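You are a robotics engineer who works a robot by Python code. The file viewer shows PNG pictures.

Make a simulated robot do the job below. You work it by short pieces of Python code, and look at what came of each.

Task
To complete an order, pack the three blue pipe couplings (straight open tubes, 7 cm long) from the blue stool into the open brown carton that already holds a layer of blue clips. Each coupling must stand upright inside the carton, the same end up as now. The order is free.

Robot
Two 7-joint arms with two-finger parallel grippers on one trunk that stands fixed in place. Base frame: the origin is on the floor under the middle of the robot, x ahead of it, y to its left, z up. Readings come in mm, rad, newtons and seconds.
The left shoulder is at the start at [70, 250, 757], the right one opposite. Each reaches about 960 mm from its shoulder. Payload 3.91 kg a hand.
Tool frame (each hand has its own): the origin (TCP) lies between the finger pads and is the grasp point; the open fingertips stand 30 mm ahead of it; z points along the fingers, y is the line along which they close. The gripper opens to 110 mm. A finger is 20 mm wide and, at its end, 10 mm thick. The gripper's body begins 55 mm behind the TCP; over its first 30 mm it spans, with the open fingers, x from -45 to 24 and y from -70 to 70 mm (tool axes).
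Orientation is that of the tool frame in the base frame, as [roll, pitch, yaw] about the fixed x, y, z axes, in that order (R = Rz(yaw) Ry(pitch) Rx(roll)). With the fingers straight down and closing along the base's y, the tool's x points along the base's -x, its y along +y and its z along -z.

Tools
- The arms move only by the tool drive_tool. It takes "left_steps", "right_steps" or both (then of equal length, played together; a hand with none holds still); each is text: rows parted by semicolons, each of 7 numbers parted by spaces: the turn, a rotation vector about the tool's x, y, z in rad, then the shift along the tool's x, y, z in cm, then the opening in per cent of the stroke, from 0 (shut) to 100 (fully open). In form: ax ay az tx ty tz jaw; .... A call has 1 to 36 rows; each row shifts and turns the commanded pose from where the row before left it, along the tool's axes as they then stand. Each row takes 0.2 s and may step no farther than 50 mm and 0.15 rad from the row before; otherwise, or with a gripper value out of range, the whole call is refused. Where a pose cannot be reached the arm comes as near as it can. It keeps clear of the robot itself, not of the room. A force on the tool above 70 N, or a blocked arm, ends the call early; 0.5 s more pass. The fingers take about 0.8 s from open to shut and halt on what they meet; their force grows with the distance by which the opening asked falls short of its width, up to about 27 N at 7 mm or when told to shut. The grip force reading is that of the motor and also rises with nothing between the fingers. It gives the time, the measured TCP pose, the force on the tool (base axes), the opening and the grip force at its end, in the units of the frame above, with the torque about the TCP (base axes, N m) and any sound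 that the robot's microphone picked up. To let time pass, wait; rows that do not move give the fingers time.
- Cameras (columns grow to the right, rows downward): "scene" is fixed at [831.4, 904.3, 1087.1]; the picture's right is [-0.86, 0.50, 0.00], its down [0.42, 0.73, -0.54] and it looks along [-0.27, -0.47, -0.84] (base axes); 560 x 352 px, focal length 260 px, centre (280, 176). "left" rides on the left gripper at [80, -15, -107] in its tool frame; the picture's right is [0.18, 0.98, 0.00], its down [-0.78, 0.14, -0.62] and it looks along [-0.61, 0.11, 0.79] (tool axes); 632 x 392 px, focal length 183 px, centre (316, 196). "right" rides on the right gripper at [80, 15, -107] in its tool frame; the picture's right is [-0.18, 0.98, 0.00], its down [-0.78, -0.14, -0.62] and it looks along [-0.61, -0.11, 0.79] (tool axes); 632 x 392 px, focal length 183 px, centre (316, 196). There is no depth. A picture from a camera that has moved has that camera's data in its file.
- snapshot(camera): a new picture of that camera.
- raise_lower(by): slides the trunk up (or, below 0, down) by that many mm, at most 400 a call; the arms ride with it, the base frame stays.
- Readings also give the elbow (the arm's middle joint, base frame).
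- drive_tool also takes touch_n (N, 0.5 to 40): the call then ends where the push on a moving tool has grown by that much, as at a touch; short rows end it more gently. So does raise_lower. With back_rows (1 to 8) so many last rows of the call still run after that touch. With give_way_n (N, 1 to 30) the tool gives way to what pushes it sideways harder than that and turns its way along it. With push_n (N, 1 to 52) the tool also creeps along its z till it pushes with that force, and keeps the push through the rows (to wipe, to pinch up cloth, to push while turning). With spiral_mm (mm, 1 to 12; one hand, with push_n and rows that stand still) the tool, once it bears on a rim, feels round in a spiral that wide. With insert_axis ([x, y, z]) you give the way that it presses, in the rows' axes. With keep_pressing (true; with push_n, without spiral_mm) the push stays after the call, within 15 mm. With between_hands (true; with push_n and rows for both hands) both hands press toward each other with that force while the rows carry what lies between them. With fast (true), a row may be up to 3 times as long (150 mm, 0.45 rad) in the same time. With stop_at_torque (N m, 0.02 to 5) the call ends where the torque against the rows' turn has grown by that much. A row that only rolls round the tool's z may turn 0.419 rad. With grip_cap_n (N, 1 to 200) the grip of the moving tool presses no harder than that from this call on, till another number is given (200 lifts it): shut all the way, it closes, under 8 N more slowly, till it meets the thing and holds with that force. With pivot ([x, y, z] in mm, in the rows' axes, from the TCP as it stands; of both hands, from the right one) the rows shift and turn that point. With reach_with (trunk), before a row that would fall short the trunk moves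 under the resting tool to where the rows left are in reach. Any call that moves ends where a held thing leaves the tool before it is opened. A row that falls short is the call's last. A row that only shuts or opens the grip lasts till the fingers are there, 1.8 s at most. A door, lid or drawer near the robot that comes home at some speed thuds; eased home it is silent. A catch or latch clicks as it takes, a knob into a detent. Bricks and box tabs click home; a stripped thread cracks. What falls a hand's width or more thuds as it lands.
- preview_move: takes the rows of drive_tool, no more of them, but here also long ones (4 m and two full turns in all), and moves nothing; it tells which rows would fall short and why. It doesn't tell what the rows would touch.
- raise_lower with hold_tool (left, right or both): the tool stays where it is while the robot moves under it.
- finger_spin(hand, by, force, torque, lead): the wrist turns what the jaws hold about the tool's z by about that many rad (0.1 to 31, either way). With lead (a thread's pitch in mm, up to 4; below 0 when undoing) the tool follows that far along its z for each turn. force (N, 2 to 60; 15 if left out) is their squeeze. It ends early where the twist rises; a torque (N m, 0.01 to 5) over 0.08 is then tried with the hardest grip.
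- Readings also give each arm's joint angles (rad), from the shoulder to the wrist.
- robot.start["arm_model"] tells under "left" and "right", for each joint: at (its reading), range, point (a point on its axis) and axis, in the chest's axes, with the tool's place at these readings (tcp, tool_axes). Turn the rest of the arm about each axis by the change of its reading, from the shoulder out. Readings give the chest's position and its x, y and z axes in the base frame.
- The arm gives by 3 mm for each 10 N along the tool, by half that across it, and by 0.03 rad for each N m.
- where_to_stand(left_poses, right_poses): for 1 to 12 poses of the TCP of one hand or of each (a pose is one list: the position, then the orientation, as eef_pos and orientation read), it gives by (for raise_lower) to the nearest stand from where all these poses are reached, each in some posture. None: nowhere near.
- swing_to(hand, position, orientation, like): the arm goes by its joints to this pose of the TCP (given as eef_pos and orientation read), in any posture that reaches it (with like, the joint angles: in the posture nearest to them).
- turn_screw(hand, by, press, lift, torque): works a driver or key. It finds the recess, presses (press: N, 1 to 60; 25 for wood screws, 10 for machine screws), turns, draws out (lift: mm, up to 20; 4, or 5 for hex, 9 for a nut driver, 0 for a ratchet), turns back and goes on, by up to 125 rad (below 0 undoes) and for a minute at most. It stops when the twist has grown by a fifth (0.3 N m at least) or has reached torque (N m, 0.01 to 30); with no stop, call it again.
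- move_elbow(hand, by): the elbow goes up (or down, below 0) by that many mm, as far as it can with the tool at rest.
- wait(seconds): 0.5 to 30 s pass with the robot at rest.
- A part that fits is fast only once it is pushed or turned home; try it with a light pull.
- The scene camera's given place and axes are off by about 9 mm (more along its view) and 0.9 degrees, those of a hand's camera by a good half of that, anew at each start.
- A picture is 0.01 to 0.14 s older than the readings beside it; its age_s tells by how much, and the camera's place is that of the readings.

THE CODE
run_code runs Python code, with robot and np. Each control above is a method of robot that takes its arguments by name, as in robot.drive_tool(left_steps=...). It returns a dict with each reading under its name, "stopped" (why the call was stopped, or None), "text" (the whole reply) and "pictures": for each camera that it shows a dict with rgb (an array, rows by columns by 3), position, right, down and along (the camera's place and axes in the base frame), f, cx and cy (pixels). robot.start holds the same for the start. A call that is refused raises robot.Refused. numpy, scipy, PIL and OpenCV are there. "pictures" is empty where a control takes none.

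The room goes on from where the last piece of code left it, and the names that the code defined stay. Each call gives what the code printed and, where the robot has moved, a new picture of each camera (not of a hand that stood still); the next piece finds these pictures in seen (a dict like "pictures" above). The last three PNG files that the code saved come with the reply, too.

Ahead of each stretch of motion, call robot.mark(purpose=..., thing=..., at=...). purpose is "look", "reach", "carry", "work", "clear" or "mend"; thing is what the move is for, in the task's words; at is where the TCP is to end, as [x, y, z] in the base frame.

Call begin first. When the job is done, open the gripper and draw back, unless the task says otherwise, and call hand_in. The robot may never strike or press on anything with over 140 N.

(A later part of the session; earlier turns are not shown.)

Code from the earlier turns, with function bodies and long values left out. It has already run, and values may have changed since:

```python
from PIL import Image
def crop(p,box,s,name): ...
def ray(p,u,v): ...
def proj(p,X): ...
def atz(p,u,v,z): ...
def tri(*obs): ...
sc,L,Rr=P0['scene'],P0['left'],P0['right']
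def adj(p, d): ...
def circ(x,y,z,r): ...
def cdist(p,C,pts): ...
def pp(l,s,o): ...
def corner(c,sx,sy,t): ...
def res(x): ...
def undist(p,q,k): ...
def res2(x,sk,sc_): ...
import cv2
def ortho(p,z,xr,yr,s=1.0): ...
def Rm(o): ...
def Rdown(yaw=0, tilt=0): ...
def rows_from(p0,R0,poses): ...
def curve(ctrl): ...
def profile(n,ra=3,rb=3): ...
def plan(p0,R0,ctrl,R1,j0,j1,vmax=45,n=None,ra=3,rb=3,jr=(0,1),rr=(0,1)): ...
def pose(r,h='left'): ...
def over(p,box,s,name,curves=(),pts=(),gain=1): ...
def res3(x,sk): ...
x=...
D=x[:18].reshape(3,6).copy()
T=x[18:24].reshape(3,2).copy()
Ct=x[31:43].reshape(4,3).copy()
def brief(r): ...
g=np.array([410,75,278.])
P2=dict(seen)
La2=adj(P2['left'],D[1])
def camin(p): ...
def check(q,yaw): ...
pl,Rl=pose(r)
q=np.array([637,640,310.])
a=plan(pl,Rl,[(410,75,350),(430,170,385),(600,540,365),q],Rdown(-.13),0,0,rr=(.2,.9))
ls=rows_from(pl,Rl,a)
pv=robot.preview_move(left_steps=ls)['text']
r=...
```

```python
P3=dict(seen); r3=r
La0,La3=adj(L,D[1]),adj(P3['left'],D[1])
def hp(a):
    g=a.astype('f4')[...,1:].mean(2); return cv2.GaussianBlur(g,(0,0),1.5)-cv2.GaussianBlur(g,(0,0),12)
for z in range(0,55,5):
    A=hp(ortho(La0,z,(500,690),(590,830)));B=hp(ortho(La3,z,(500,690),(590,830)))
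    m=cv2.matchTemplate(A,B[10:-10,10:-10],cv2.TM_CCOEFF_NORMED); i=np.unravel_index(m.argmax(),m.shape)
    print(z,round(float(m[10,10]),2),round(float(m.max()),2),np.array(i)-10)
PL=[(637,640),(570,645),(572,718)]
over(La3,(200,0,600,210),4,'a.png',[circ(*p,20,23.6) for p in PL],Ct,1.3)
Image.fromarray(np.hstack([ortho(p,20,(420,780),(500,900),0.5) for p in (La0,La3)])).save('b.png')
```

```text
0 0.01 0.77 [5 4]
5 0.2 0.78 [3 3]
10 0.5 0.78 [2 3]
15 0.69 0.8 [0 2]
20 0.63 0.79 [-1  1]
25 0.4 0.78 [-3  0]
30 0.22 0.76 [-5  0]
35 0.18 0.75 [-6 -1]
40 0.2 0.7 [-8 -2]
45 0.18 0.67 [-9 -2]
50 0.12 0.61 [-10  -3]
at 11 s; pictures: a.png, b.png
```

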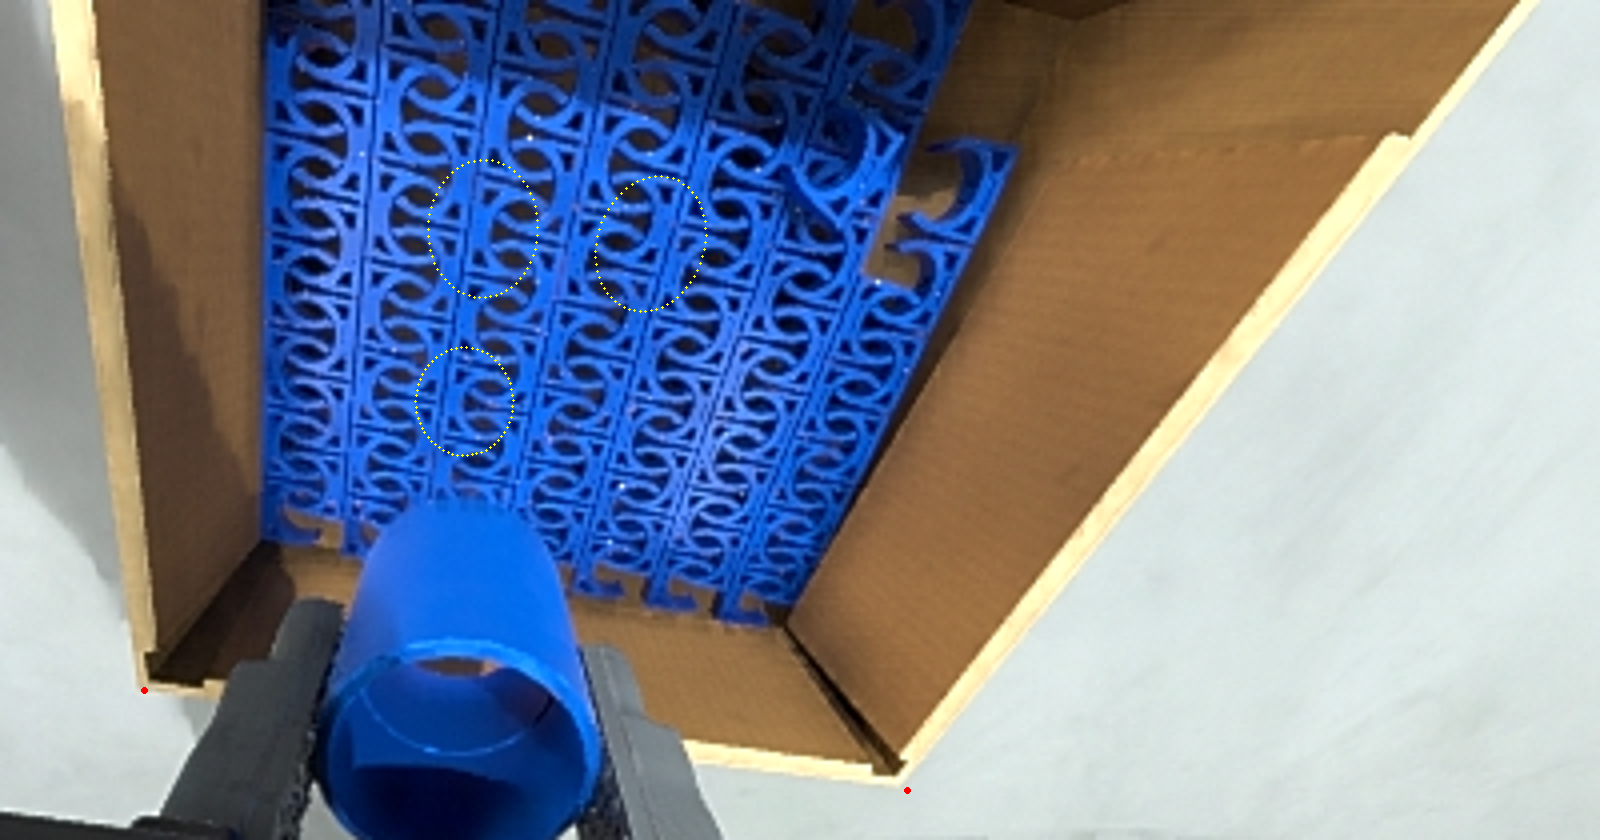

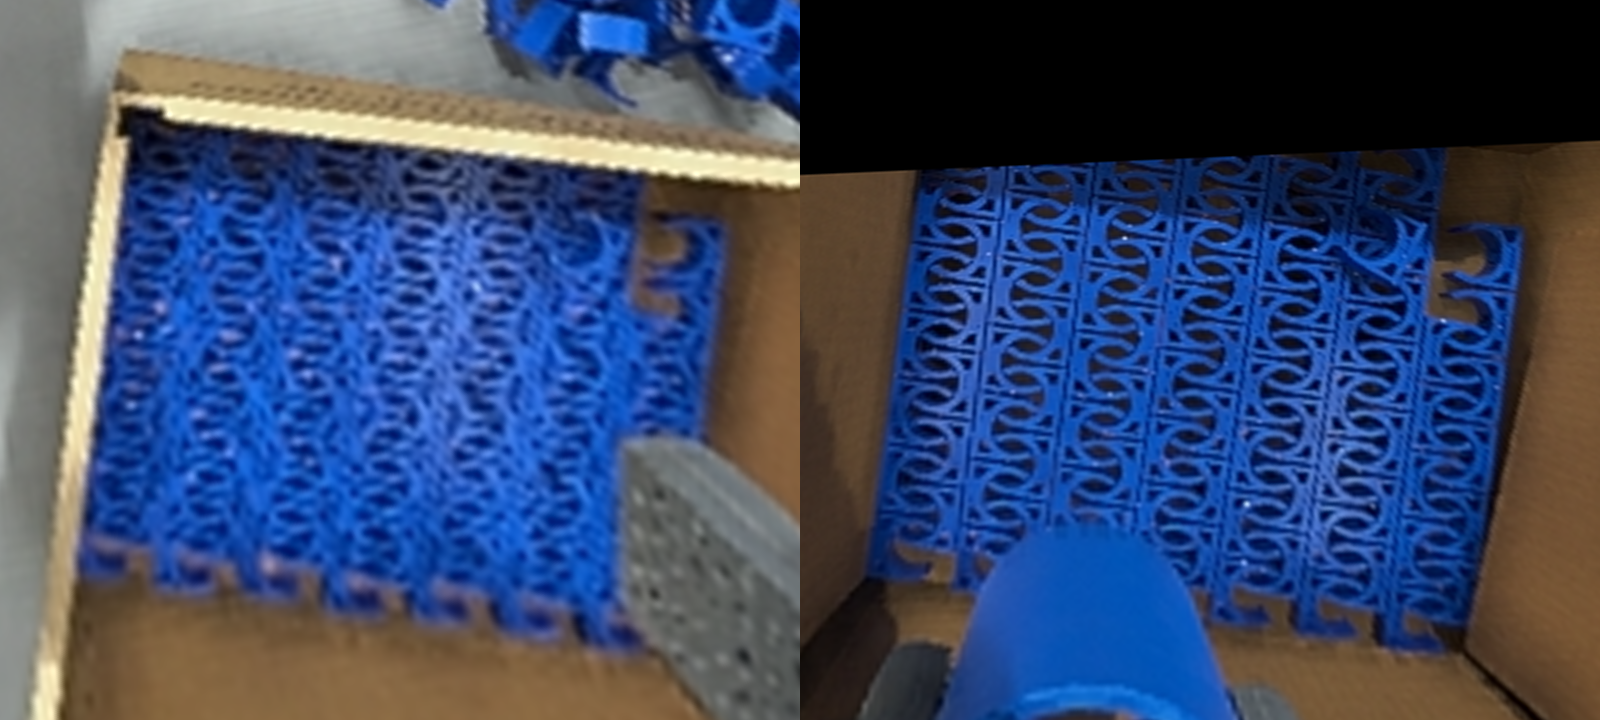

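```python
robot.mark(purpose='carry',thing='first blue pipe coupling, onto the clip layer in the carton',at=[637,640,80])
r=robot.raise_lower(by=-185);brief(r)
if r['stopped'] is None:
    pl,Rl=pose(r)
    zs=[z for z in (112,100,92,88,85,83,81,79,77,75,73) if z<pl[2]-3]
    a=[(np.array([637,640,z]),Rdown(-.13),0) for z in zs]
    ls=rows_from(pl,Rl,a);pv=robot.preview_move(left_steps=ls)['text'];print(pv)
    if 'every row' in pv:
        r=robot.drive_tool(left_steps=ls,touch_n=3);brief(r)
```

```text
{'stopped': None, 'clock': 13.8, 'left_eef_pos': [637.9, 638.8, 123.8], 'left_orientation': [-3.135, -0.002, 3.007], 'left_force': [-0.6, -0.2, -0.2], 'left_wrist_torque': [-0.01, -0.02, 0.01], 'left_opening': 46.7, 'left_finger_force': 27.2, 'left_joint angles': [0.965, 0.887, -1.112, 0.738, 1.342, -1.276, -0.339], 'left_elbow': [293.5, 548.7, 430.2], 'trunk travel left (down, up)': [-7.0, 933.0]} []
every row is in reach
{'stopped': "stopped in row 10 (left hand): the force on the tool changed by as much as was asked; the commanded pose now lies on the row's line, as far along as the tool got", 'clock': 16.9, 'left_eef_pos': [637.7, 641.0, 79.7], 'left_orientation': [3.138, 0.002, 3.013], 'left_force': [0.6, -0.9, 1.7], 'left_wrist_torque': [-0.07, 0.05, -0.02], 'left_opening': 46.7, 'left_finger_force': 26.9, 'left_joint angles': [0.937, 0.799, -1.098, 0.578, 1.335, -1.204, -0.41], 'left_elbow': [310.7, 523.2, 408.6], 'trunk travel left (down, up)': [-8.0, 932.0]} []
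at 17 s; pictures: scene, right, left
```

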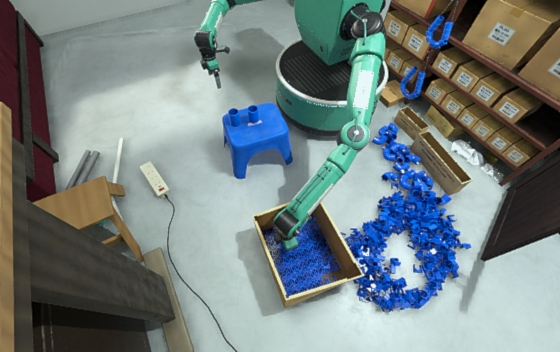

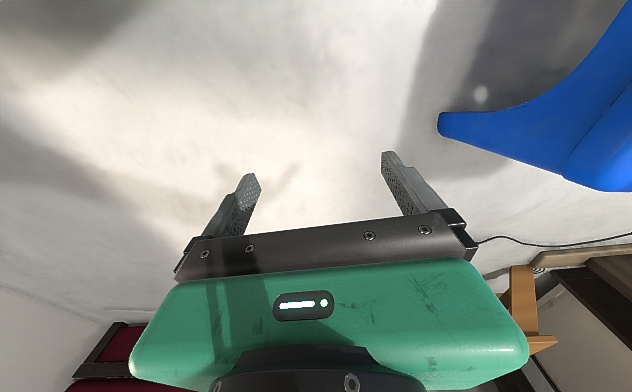

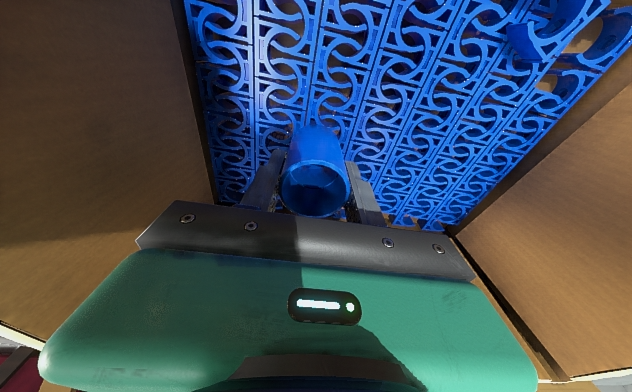

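```python
def release(r,name,j=62,ztop=205):
    pl,Rl=pose(r)
    a=[(pl,Rl,j)]+plan(pl,Rl,[[pl[0],pl[1],ztop]],Rl,j,j,vmax=42,ra=3,rb=1)
    robot.mark(purpose='clear',thing=name,at=[float(pl[0]),float(pl[1]),ztop])
    r=robot.drive_tool(left_steps=rows_from(pl,Rl,a));brief(r);return r
def go_over(r,t,name):
    pl,Rl=pose(r)
    a=plan(pl,Rl,[(pl[0],pl[1]-10,300),(pl[0]*.5+t[0]*.5,400,375),(t[0],t[1]+25,385),(t[0],t[1],345)],Rdown(0),62,75,jr=(.3,.7),rr=(.1,.8),ra=2)
    ls=rows_from(pl,Rl,a);pv=robot.preview_move(left_steps=ls)['text'];print(len(a),pv)
    assert 'every row' in pv
    robot.mark(purpose='reach',thing=name,at=[float(t[0]),float(t[1]),278])
    r=robot.drive_tool(left_steps=ls);brief(r);return r
r=release(r,'first blue pipe coupling, standing in the carton'); rc1=r
if 'left' in r['pictures']: over(adj(r['pictures']['left'],D[1]),(200,30,440,230),5,'a.png',[circ(637.7,641,z,23.6) for z in (18,88)],[],1.3)
if r['stopped'] is None:
    r=go_over(r,T[1],'middle blue pipe coupling on the stool')
    over(adj(r['pictures']['left'],D[1]),(235,95,395,230),8,'b.png',[circ(*t,z,23.6) for t in T[:2] for z in (285.7,215.7)],[],1.5)
```

```text
{'stopped': None, 'clock': 18.8, 'left_eef_pos': [637.6, 641.2, 204.3], 'left_orientation': [3.138, 0.002, 3.013], 'left_force': [-0.4, 0.2, -1.1], 'left_wrist_torque': [-0.02, -0.01, 0.01], 'left_opening': 67.9, 'left_finger_force': 0.0, 'left_joint angles': [1.012, 0.986, -1.052, 0.92, 1.307, -1.417, -0.253], 'left_elbow': [274.3, 573.2, 458.4], 'trunk travel left (down, up)': [-8.0, 932.0]} []
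16 every row is in reach
{'stopped': None, 'clock': 23.1, 'left_eef_pos': [507.4, 111.4, 343.6], 'left_orientation': [3.14, 0.001, 3.14], 'left_force': [-0.1, -0.5, 1.3], 'left_wrist_torque': [-0.01, 0.04, -0.01], 'left_opening': 81.3, 'left_finger_force': 0.0, 'left_joint angles': [1.25, 0.599, -1.288, 1.979, 1.358, -1.761, 1.321], 'left_elbow': [394.0, 462.8, 471.2], 'trunk travel left (down, up)': [-8.0, 932.0]} []
Traceback (most recent call last):
  File "code18", line 18, in <module>
    over(adj(r['pictures']['left'],D[1]),(235,95,395,230),8,'b.png',[circ(*t,z,23.6) for t in T[:2] for z in (285.7,215.7)],[],1.5)
             ~~~~~~~~~~~~~^^^^^^^^
KeyError: 'left'
at 23 s; pictures: scene, left
```

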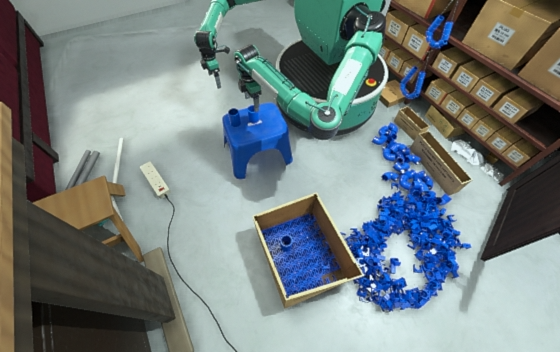

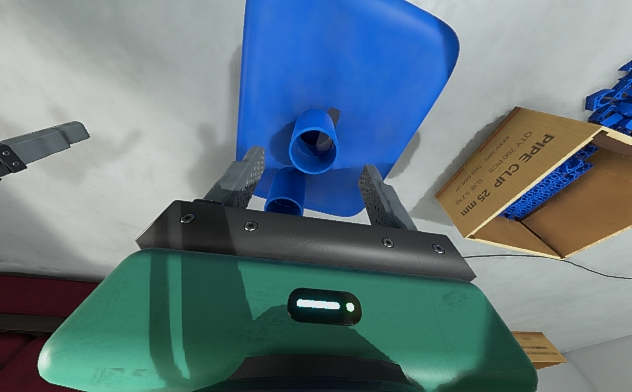

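```python
P4=dict(seen)
over(adj(seen['left'],D[1]),(235,95,395,230),8,'a.png',[circ(*t,z,23.6) for t in T[:2] for z in (285.7,215.7)],[],1.5)
over(adj(seen['scene'],D[0]),(235,180,385,320),7,'b.png',[circ(637.7,641,88,23.6)],[],1.2)
```

```text
at 23 s; pictures: a.png, b.png
```

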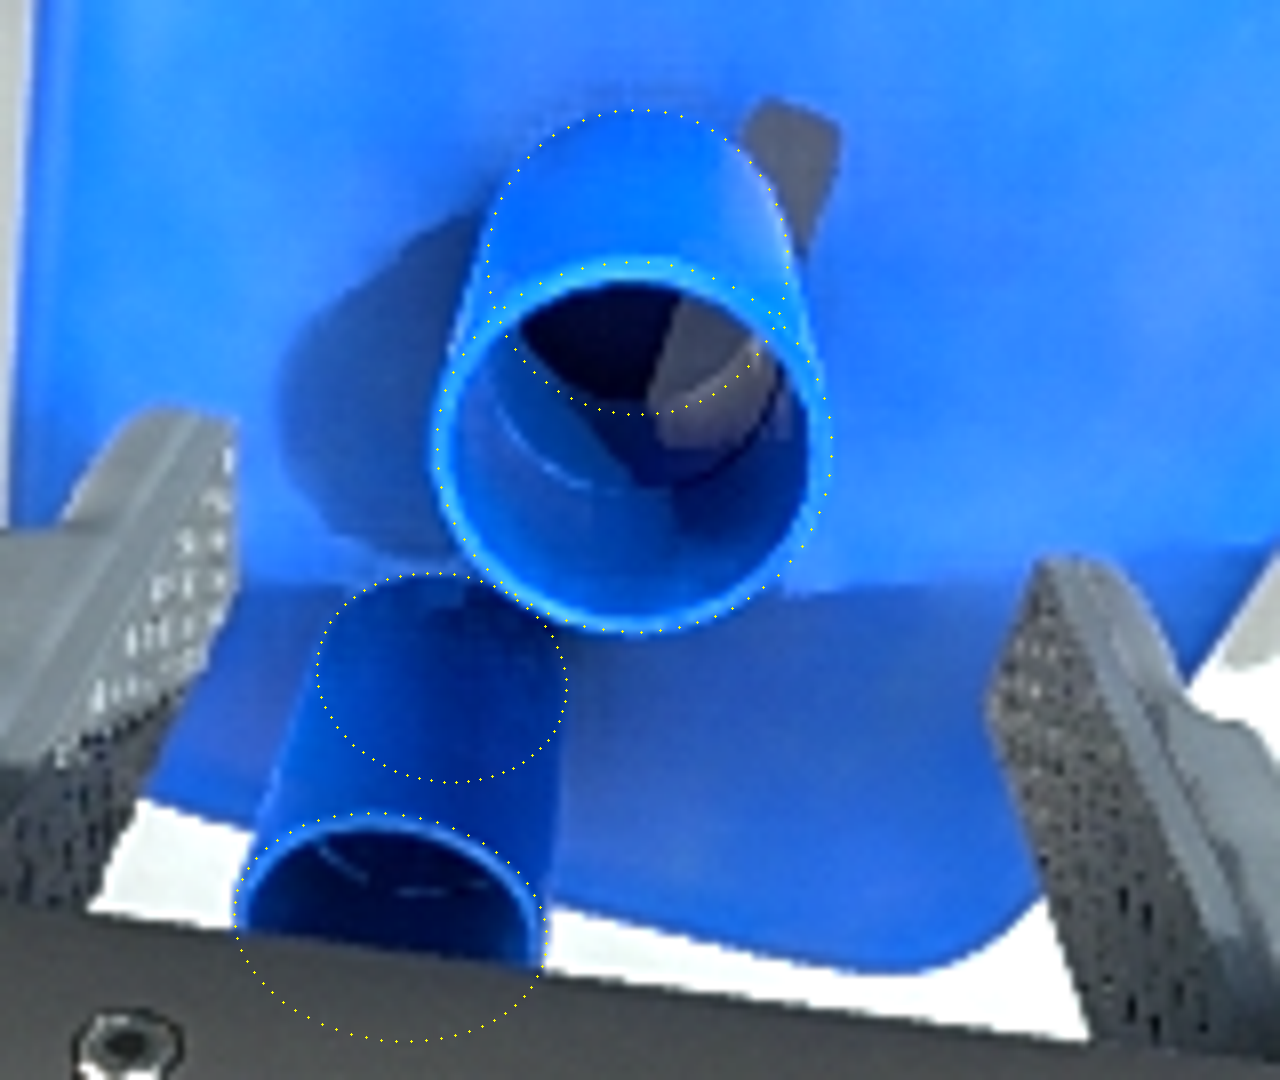

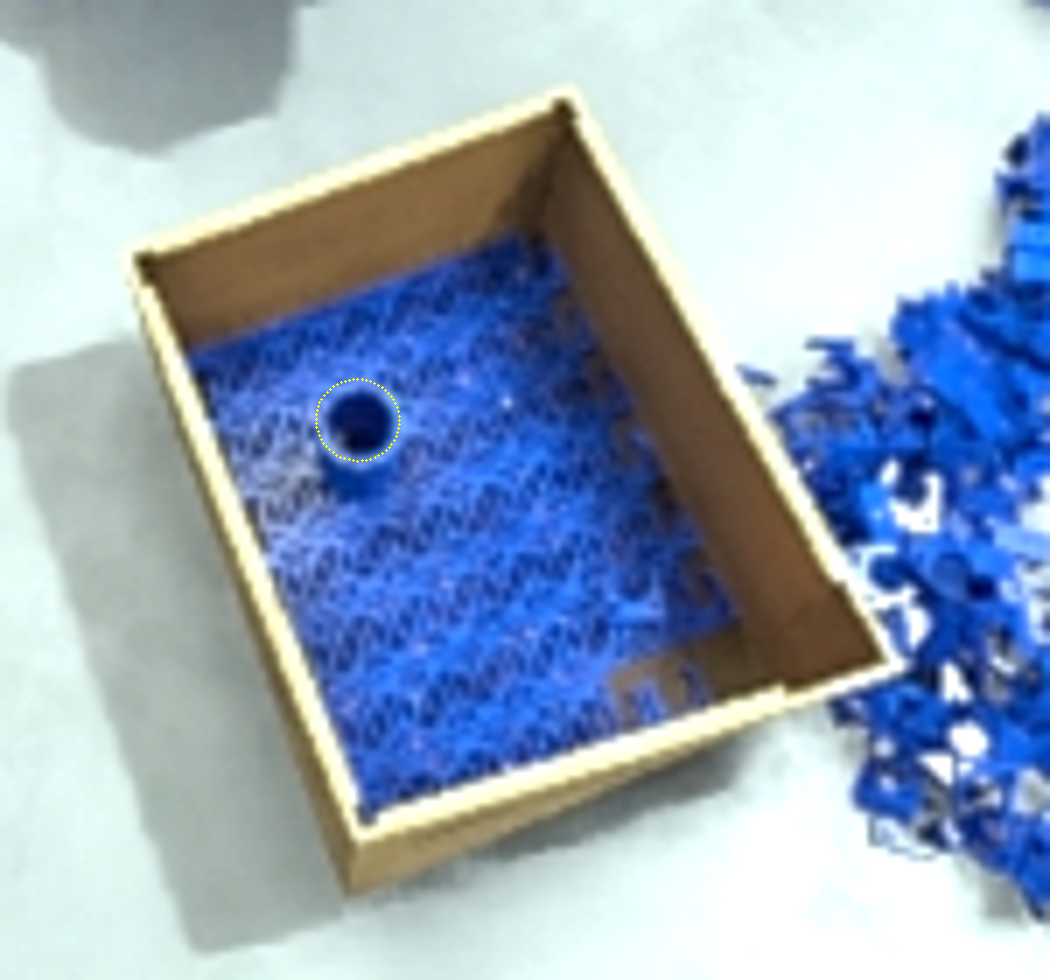

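```python
def grasp(r,t,name):
    pl,Rl=pose(r); g=np.array([t[0],t[1],278.])
    a=plan(pl,Rl,[g],Rdown(0),75,75,vmax=25,ra=2,rb=2)+[(g,Rdown(0),75),(g,Rdown(0),0)]
    robot.mark(purpose='reach',thing=name,at=g.tolist())
    r=robot.drive_tool(left_steps=rows_from(pl,Rl,a));brief(r);return r
r=grasp(r,(507,112.4),'middle blue pipe coupling on the stool')
```

```text
{'stopped': None, 'clock': 25.3, 'left_eef_pos': [505.5, 114.3, 278.9], 'left_orientation': [-3.141, 0.006, 3.14], 'left_force': [-0.4, -0.2, 0.8], 'left_wrist_torque': [0.0, -0.01, 0.0], 'left_opening': 45.6, 'left_finger_force': 26.6, 'left_joint angles': [1.154, 0.607, -1.346, 1.951, 1.239, -1.672, 1.286], 'left_elbow': [383.8, 464.0, 437.4], 'trunk travel left (down, up)': [-8.0, 932.0]} []
at 25 s; pictures: scene, left
```

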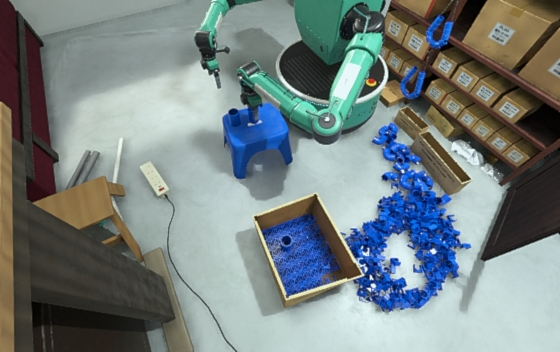

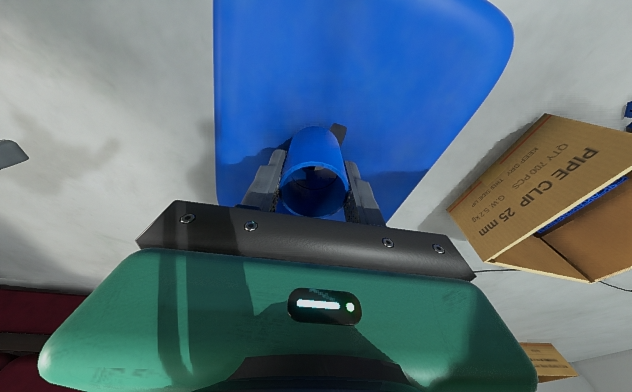

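```python
def carry(r,q,yaw,name):
    pl,Rl=pose(r)
    ctrl=[(pl[0],pl[1],345),(pl[0],pl[1]+90,375),(q[0],q[1]-110,350),(q[0],q[1],320),(q[0],q[1],240),(q[0],q[1],170),(q[0],q[1],98)]
    P,s=curve([pl]+ctrl); m=(P[:,1]>495)&(P[:,1]<590); print('min z over rim',P[m,2].min()-63)
    a=plan(pl,Rl,ctrl,Rdown(yaw),0,0,rr=(.12,.72),rb=5)
    ls=rows_from(pl,Rl,a);pv=robot.preview_move(left_steps=ls)['text'];print(len(a),pv)
    assert 'every row' in pv and P[m,2].min()-63>200
    robot.mark(purpose='carry',thing=name,at=[q[0],q[1],80])
    r=robot.drive_tool(left_steps=ls);brief(r)
    if r['stopped'] is None:
        pl,Rl=pose(r)
        a=[(np.array([q[0],q[1],z]),Rdown(yaw),0) for z in (93,88,85,83,81,79,77,75,73)]
        r=robot.drive_tool(left_steps=rows_from(pl,Rl,a),touch_n=3);brief(r)
    return r
r=carry(r,(570,647),-.13,'second blue pipe coupling, onto the clip layer in the carton')
```

```text
min z over rim 269.4962008429556
21 every row is in reach
{'stopped': None, 'clock': 30.2, 'left_eef_pos': [569.0, 644.5, 96.0], 'left_orientation': [-3.138, -0.004, 3.02], 'left_force': [-0.2, -0.2, -0.2], 'left_wrist_torque': [-0.01, -0.02, -0.03], 'left_opening': 45.6, 'left_finger_force': 26.8, 'left_joint angles': [0.887, 1.066, -1.269, 0.991, 1.47, -1.145, -0.225], 'left_elbow': [234.2, 590.0, 445.3], 'trunk travel left (down, up)': [-8.0, 932.0]} []
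{'stopped': "stopped in row 8 (left hand): the force on the tool changed by as much as was asked; the commanded pose now lies on the row's line, as far along as the tool got", 'clock': 32.4, 'left_eef_pos': [569.5, 648.1, 80.4], 'left_orientation': [3.139, -0.003, 3.004], 'left_force': [-0.6, 0.3, 1.7], 'left_wrist_torque': [-0.02, -0.02, 0.01], 'left_opening': 45.6, 'left_finger_force': 27.8, 'left_joint angles': [0.869, 1.04, -1.264, 0.944, 1.468, -1.119, -0.262], 'left_elbow': [239.9, 587.7, 438.3], 'trunk travel left (down, up)': [-8.0, 932.0]} []
at 32 s; pictures: scene, left
```

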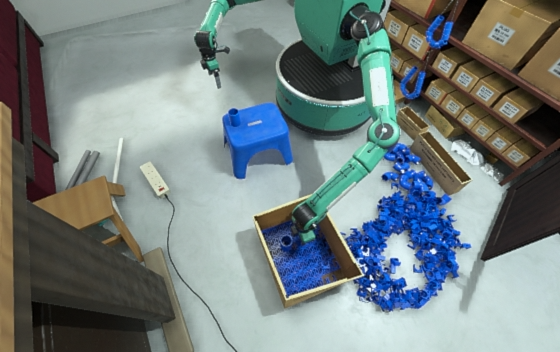

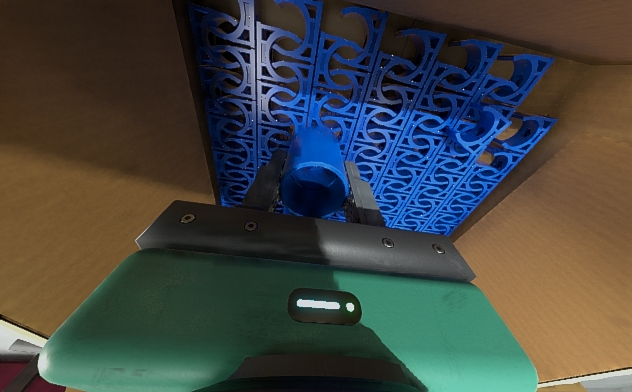

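```python
r=release(r,'second blue pipe coupling, standing in the carton')
if r['stopped'] is None: r=go_over(r,T[0],'last blue pipe coupling on the stool')
```

```text
{'stopped': None, 'clock': 34.4, 'left_eef_pos': [569.2, 649.0, 204.0], 'left_orientation': [3.139, -0.003, 3.004], 'left_force': [0.0, 0.0, -0.1], 'left_wrist_torque': [0.01, 0.0, 0.03], 'left_opening': 67.6, 'left_finger_force': 0.1, 'left_joint angles': [0.981, 1.196, -1.196, 1.185, 1.44, -1.326, -0.169], 'left_elbow': [213.1, 613.4, 488.8], 'trunk travel left (down, up)': [-8.0, 932.0]} []
16 every row is in reach
{'stopped': None, 'clock': 38.4, 'left_eef_pos': [590.2, 90.2, 347.8], 'left_orientation': [-3.141, 0.005, -3.137], 'left_force': [0.3, 0.0, 0.0], 'left_wrist_torque': [0.02, 0.01, 0.01], 'left_opening': 82.4, 'left_finger_force': 0.0, 'left_joint angles': [1.285, 0.471, -1.271, 1.686, 1.325, -1.758, 1.155], 'left_elbow': [424.8, 415.3, 474.8], 'trunk travel left (down, up)': [-8.0, 932.0]} []
at 38 s; pictures: scene, left
```

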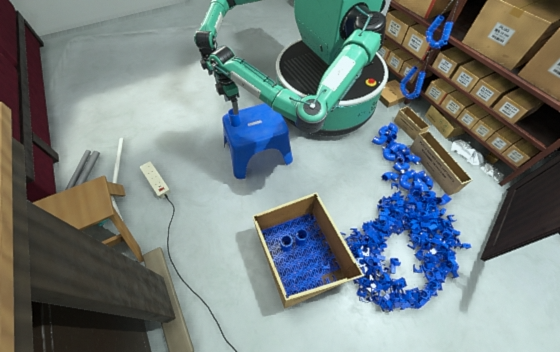

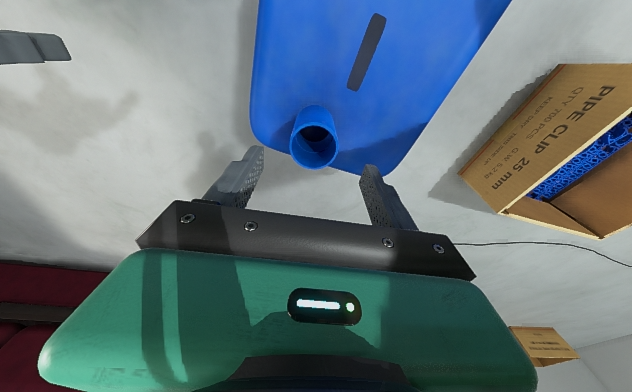

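```python
over(adj(seen['left'],D[1]),(235,95,395,230),6,'a.png',[circ(*T[0],z,23.6) for z in (285.7,215.7)],[],1.5)
over(adj(seen['scene'],D[0]),(235,180,385,320),7,'b.png',[circ(637.7,641,88,23.6),circ(570.5,647,88,23.6)],[],1.2)
for q,y in [((582,716),.8),((590,712),.8),((600,706),1.2),((585,716),.9)]:
    check(q,y)
    for n in [(637.7,641),(570.5,647)]:
        d=np.abs(Rdown(y).inv().apply([n[0]-q[0],n[1]-q[1],0]))
        print('  tube gap',round(np.hypot(*d[:2])-47),'finger gap',round(np.hypot(max(0,d[0]-10),max(0,d[1]-55))-23.6))
```

```text
[582. 716.] 0.8 tube 97 body 51 cam 49 reach 755
  tube gap 46 finger gap 14
  tube gap 23 finger gap 24
[590. 712.] 0.8 tube 105 body 59 cam 57 reach 758
  tube gap 39 finger gap 6
  tube gap 21 finger gap 27
[600. 706.] 1.2 tube 114 body 59 cam 62 reach 762
  tube gap 28 finger gap 14
  tube gap 19 finger gap 32
[585. 716.] 0.9 tube 100 body 52 cam 60 reach 757
  tube gap 45 finger gap 13
  tube gap 24 finger gap 29
at 38 s; pictures: a.png, b.png
```

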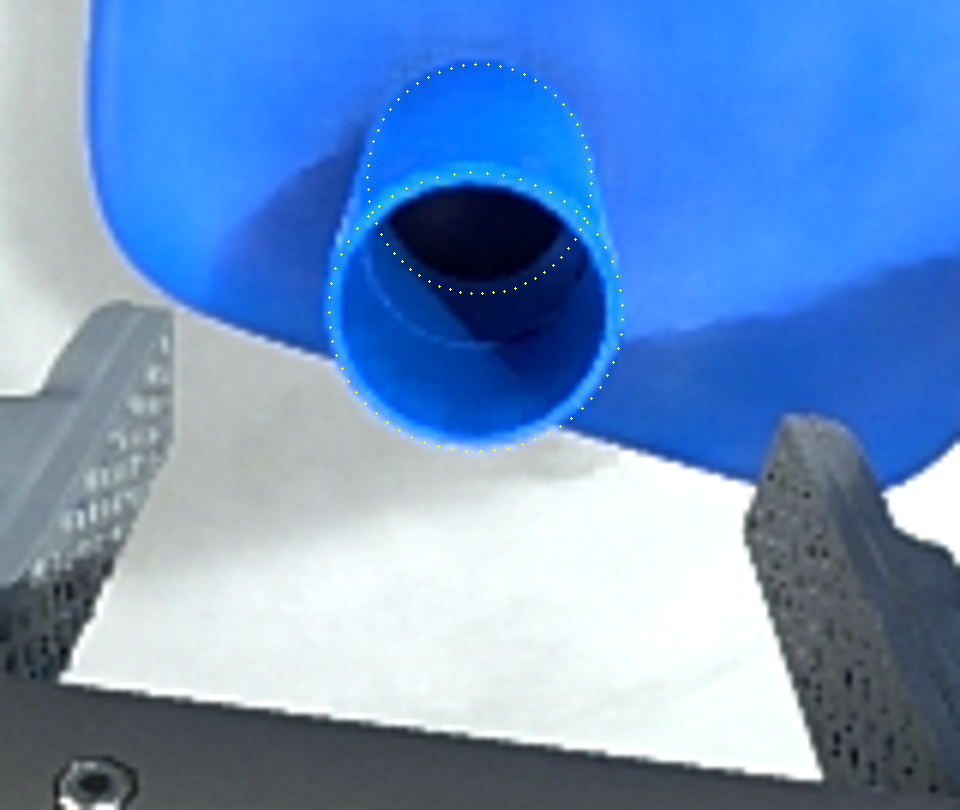

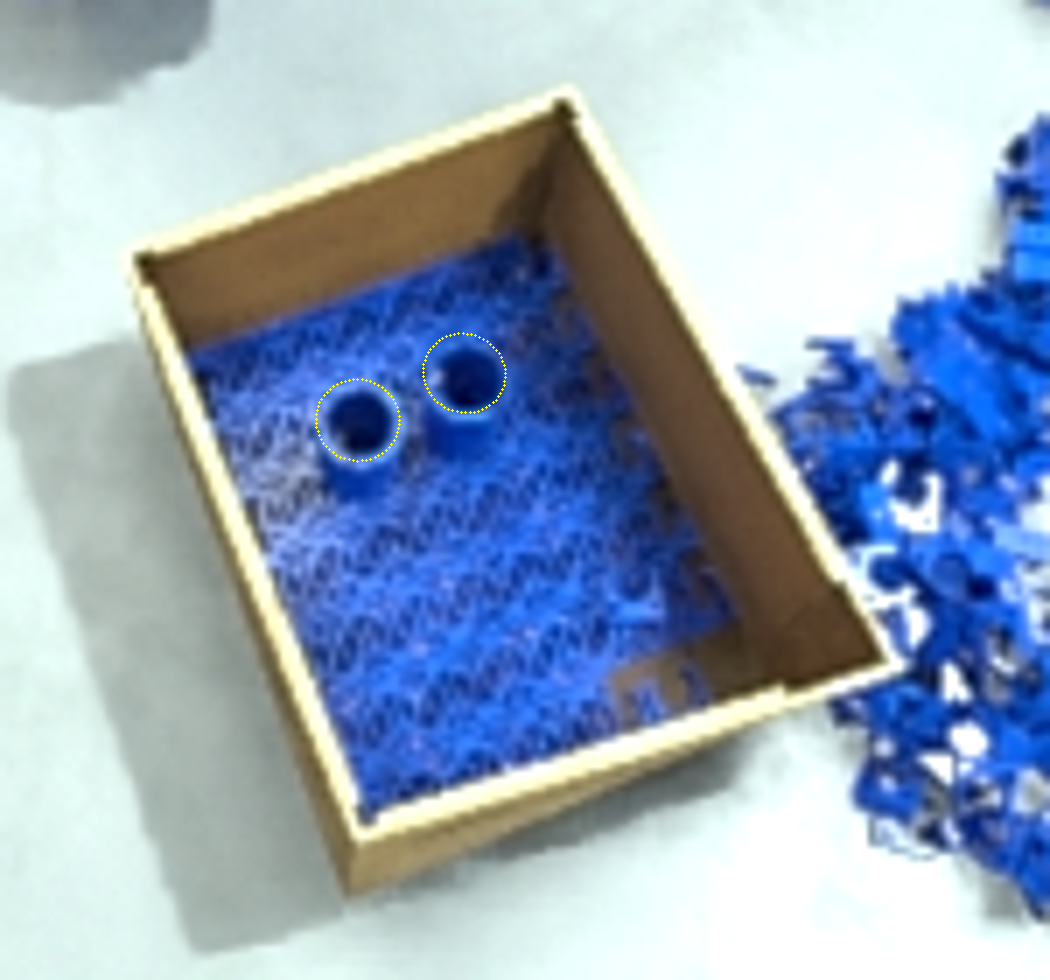

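```python
r=grasp(r,(589.2,89),'last blue pipe coupling on the stool')
```

```text
{'stopped': None, 'clock': 40.6, 'left_eef_pos': [587.4, 87.7, 276.9], 'left_orientation': [-3.138, -0.007, 3.137], 'left_force': [0.6, 0.7, 0.0], 'left_wrist_torque': [-0.01, 0.02, 0.0], 'left_opening': 45.7, 'left_finger_force': 27.0, 'left_joint angles': [1.185, 0.469, -1.316, 1.655, 1.237, -1.665, 1.121], 'left_elbow': [411.5, 410.2, 439.7], 'trunk travel left (down, up)': [-8.0, 932.0]} []
at 41 s; pictures: scene, left
```

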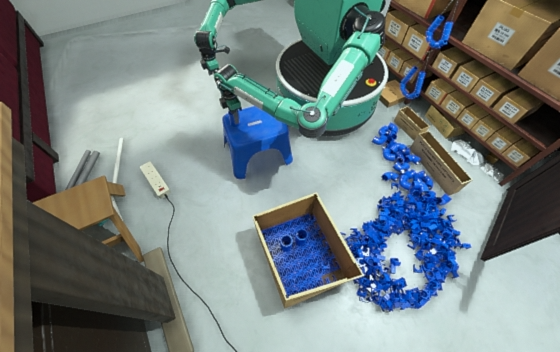

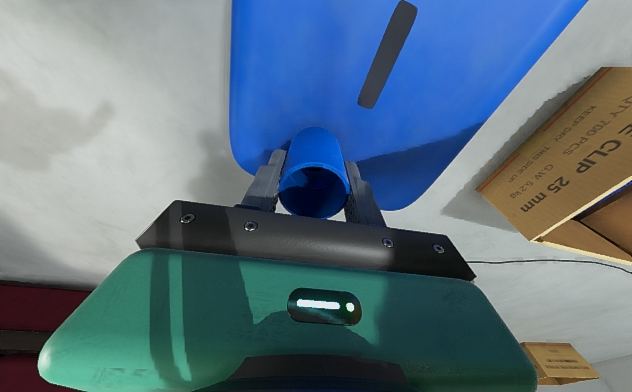

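```python
r=carry(r,(575,716),.85,'third blue pipe coupling, onto the clip layer in the carton')
```

```text
min z over rim 282.09679219804656
23 every row is in reach
{'stopped': None, 'clock': 45.7, 'left_eef_pos': [573.9, 718.6, 98.6], 'left_orientation': [3.141, 0.005, -2.287], 'left_force': [-0.3, 0.0, 0.0], 'left_wrist_torque': [-0.02, -0.01, -0.02], 'left_opening': 45.7, 'left_finger_force': 26.9, 'left_joint angles': [0.895, 0.981, -1.15, 0.665, 1.47, -1.185, 0.48], 'left_elbow': [262.3, 572.7, 431.5], 'trunk travel left (down, up)': [-8.0, 932.0]} []
{'stopped': "stopped in row 9 (left hand): the force on the tool changed by as much as was asked; the commanded pose now lies on the row's line, as far along as the tool got", 'clock': 48.0, 'left_eef_pos': [576.9, 714.6, 78.5], 'left_orientation': [-3.139, -0.006, -2.297], 'left_force': [0.9, 0.3, -0.1], 'left_wrist_torque': [-0.01, -0.01, 0.01], 'left_opening': 45.7, 'left_finger_force': 26.4, 'left_joint angles': [0.89, 0.918, -1.138, 0.559, 1.473, -1.169, 0.415], 'left_elbow': [274.3, 557.8, 414.9], 'trunk travel left (down, up)': [-9.0, 931.0]} []
at 48 s; pictures: scene, left
```

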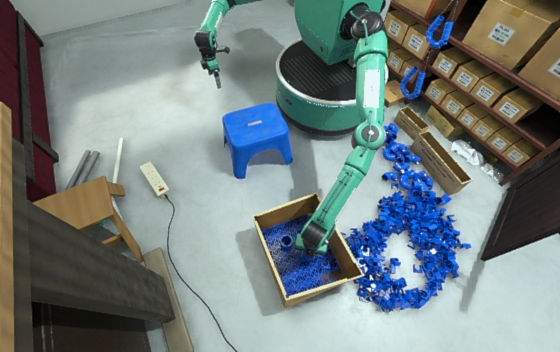

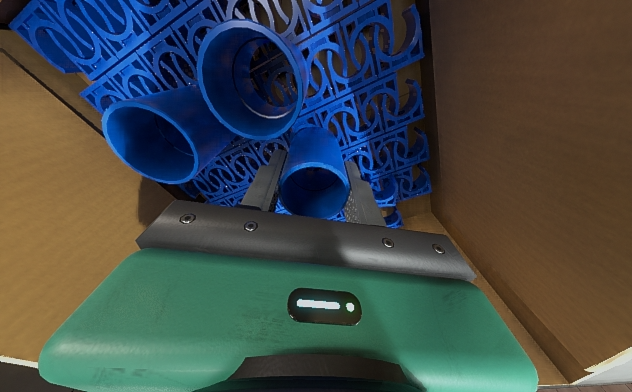

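```python
pl,Rl=pose(r)
end=(530,660,370)
a=[(pl,Rl,60)]+plan(pl,Rl,[(pl[0],pl[1],160),(pl[0],pl[1],230),(pl[0],pl[1],310),end],Rl,60,100,vmax=42,jr=(.5,.95))
ls=rows_from(pl,Rl,a);pv=robot.preview_move(left_steps=ls)['text'];print(pv)
assert 'every row' in pv
robot.mark(purpose='clear',thing='third blue pipe coupling, standing in the carton',at=list(end))
r=robot.drive_tool(left_steps=ls);brief(r)
```

```text
every row is in reach
{'stopped': None, 'clock': 51.9, 'left_eef_pos': [528.1, 659.7, 370.9], 'left_orientation': [-3.141, -0.002, -2.295], 'left_force': [-0.9, 0.1, -0.1], 'left_wrist_torque': [-0.02, -0.03, 0.02], 'left_opening': 110.3, 'left_finger_force': 0.0, 'left_joint angles': [1.108, 1.382, -1.038, 1.41, 1.477, -1.63, 0.848], 'left_elbow': [157.8, 640.4, 543.0], 'trunk travel left (down, up)': [-9.0, 931.0]} []
at 52 s; pictures: scene, left
```

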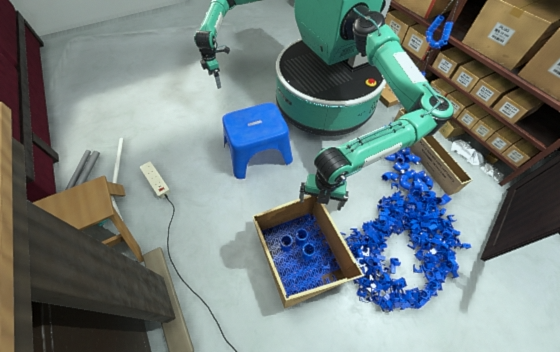

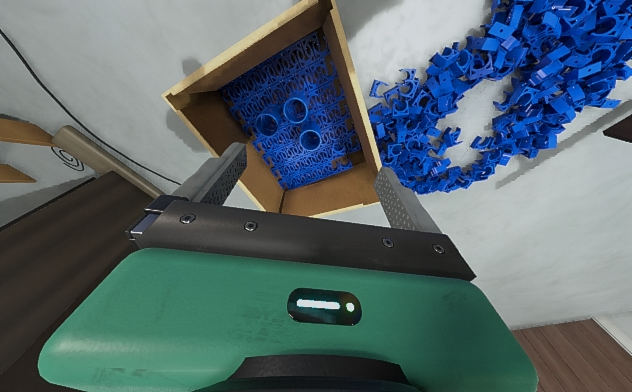

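```python
F=[(637.7,641),(570.5,647),(577.5,715.5)]
over(adj(seen['left'],D[1]),(200,40,440,230),5,'a.png',[circ(*f,88,23.6) for f in F],[],1.3)
over(adj(seen['scene'],D[0]),(235,180,385,320),7,'b.png',[circ(*f,88,23.6) for f in F],Ct,1.1)
im=Image.fromarray(np.hstack([sc['rgb'],seen['scene']['rgb']])); im.resize((1792,563),Image.LANCZOS).save('c.png')
```

```text
at 52 s; pictures: a.png, b.png, c.png
```

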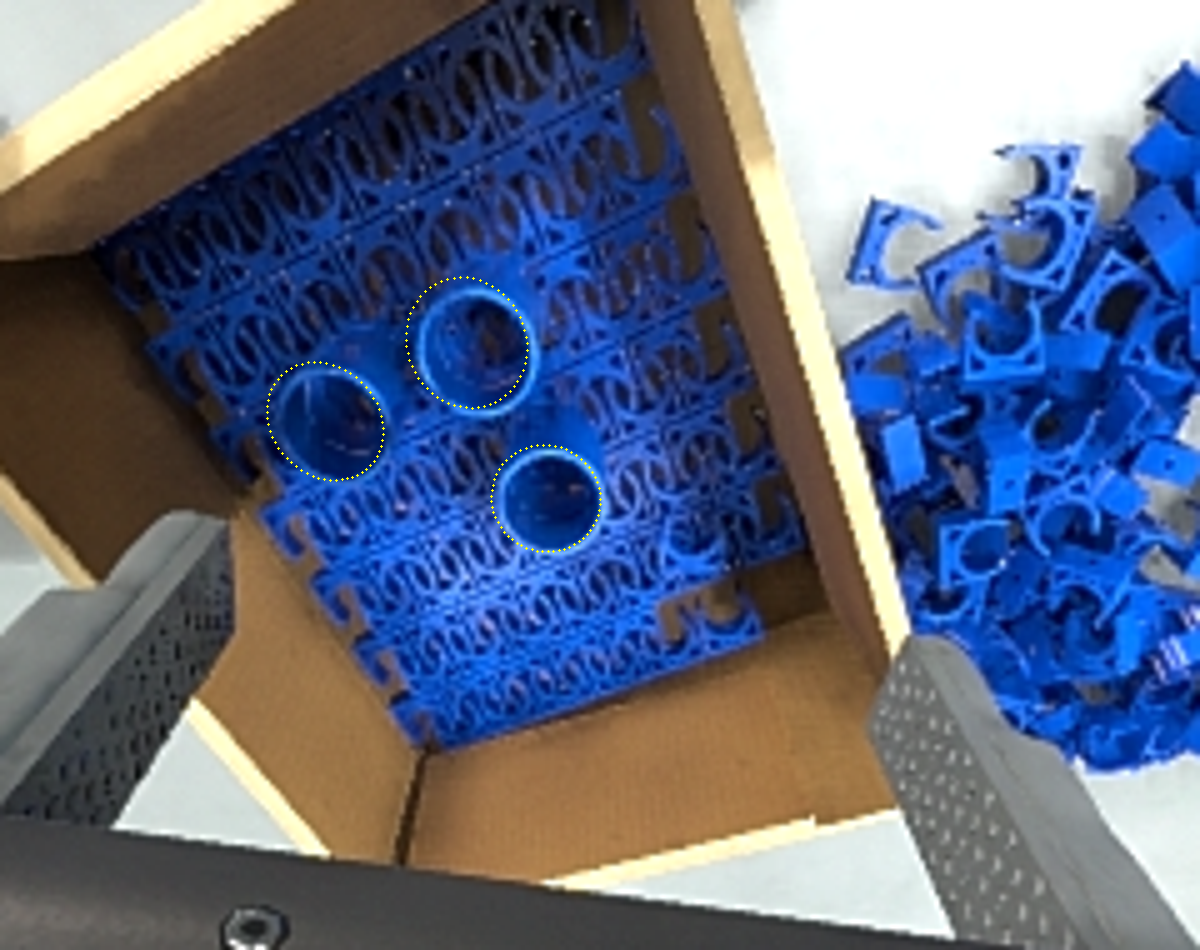

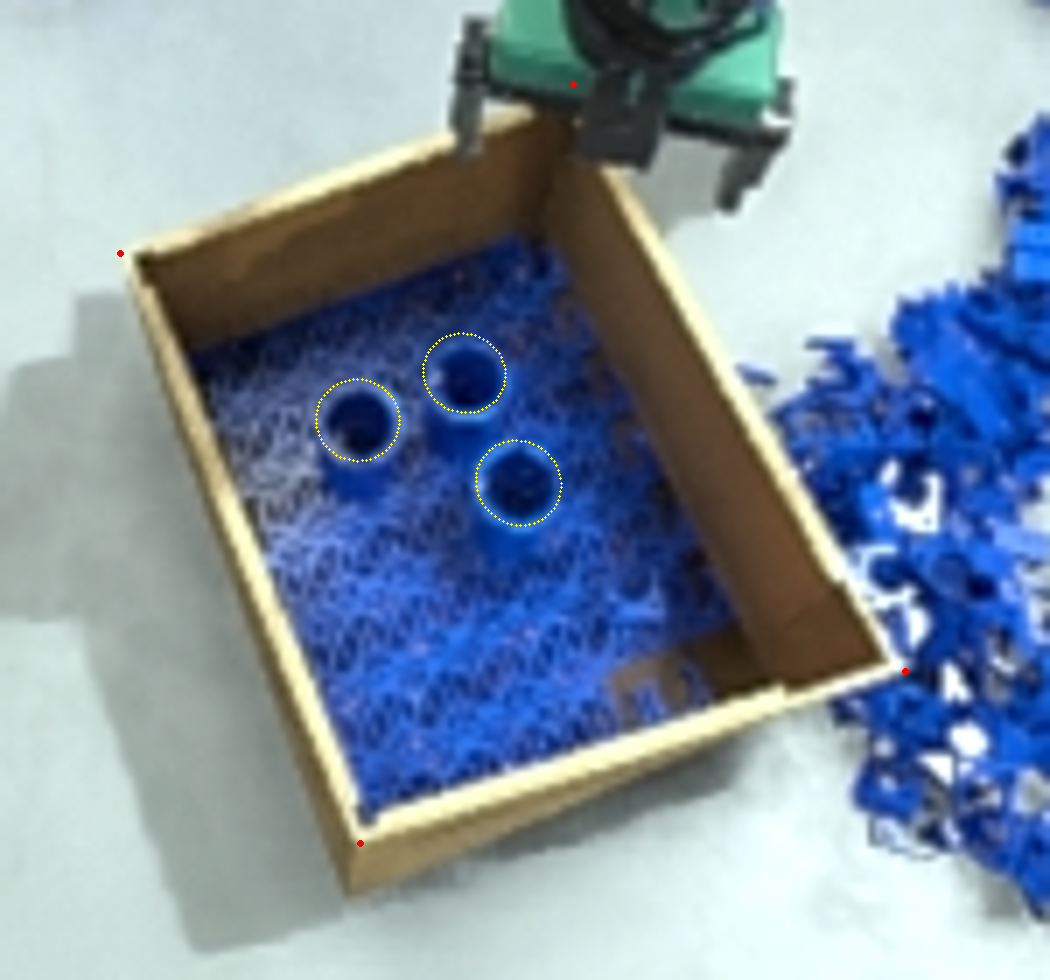

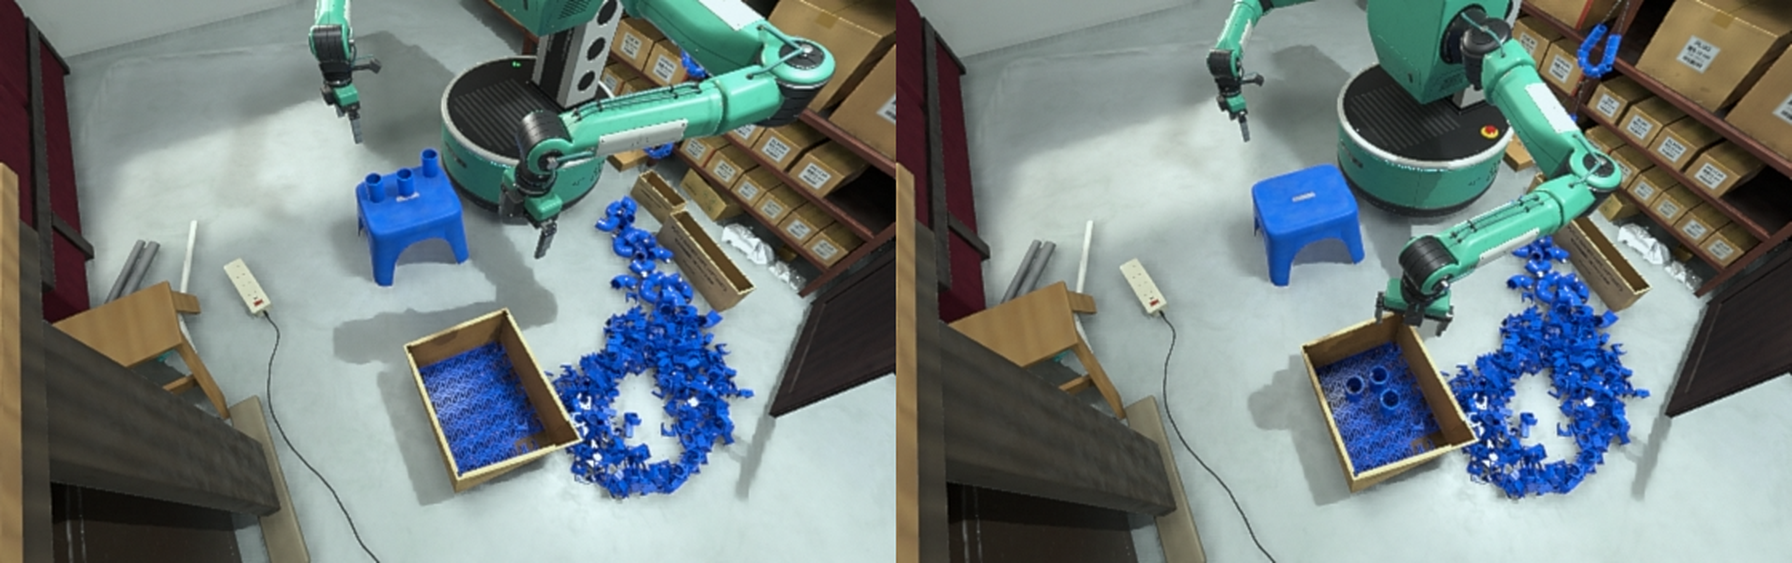

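Request:
hand_in()

```text
Handed in.
```

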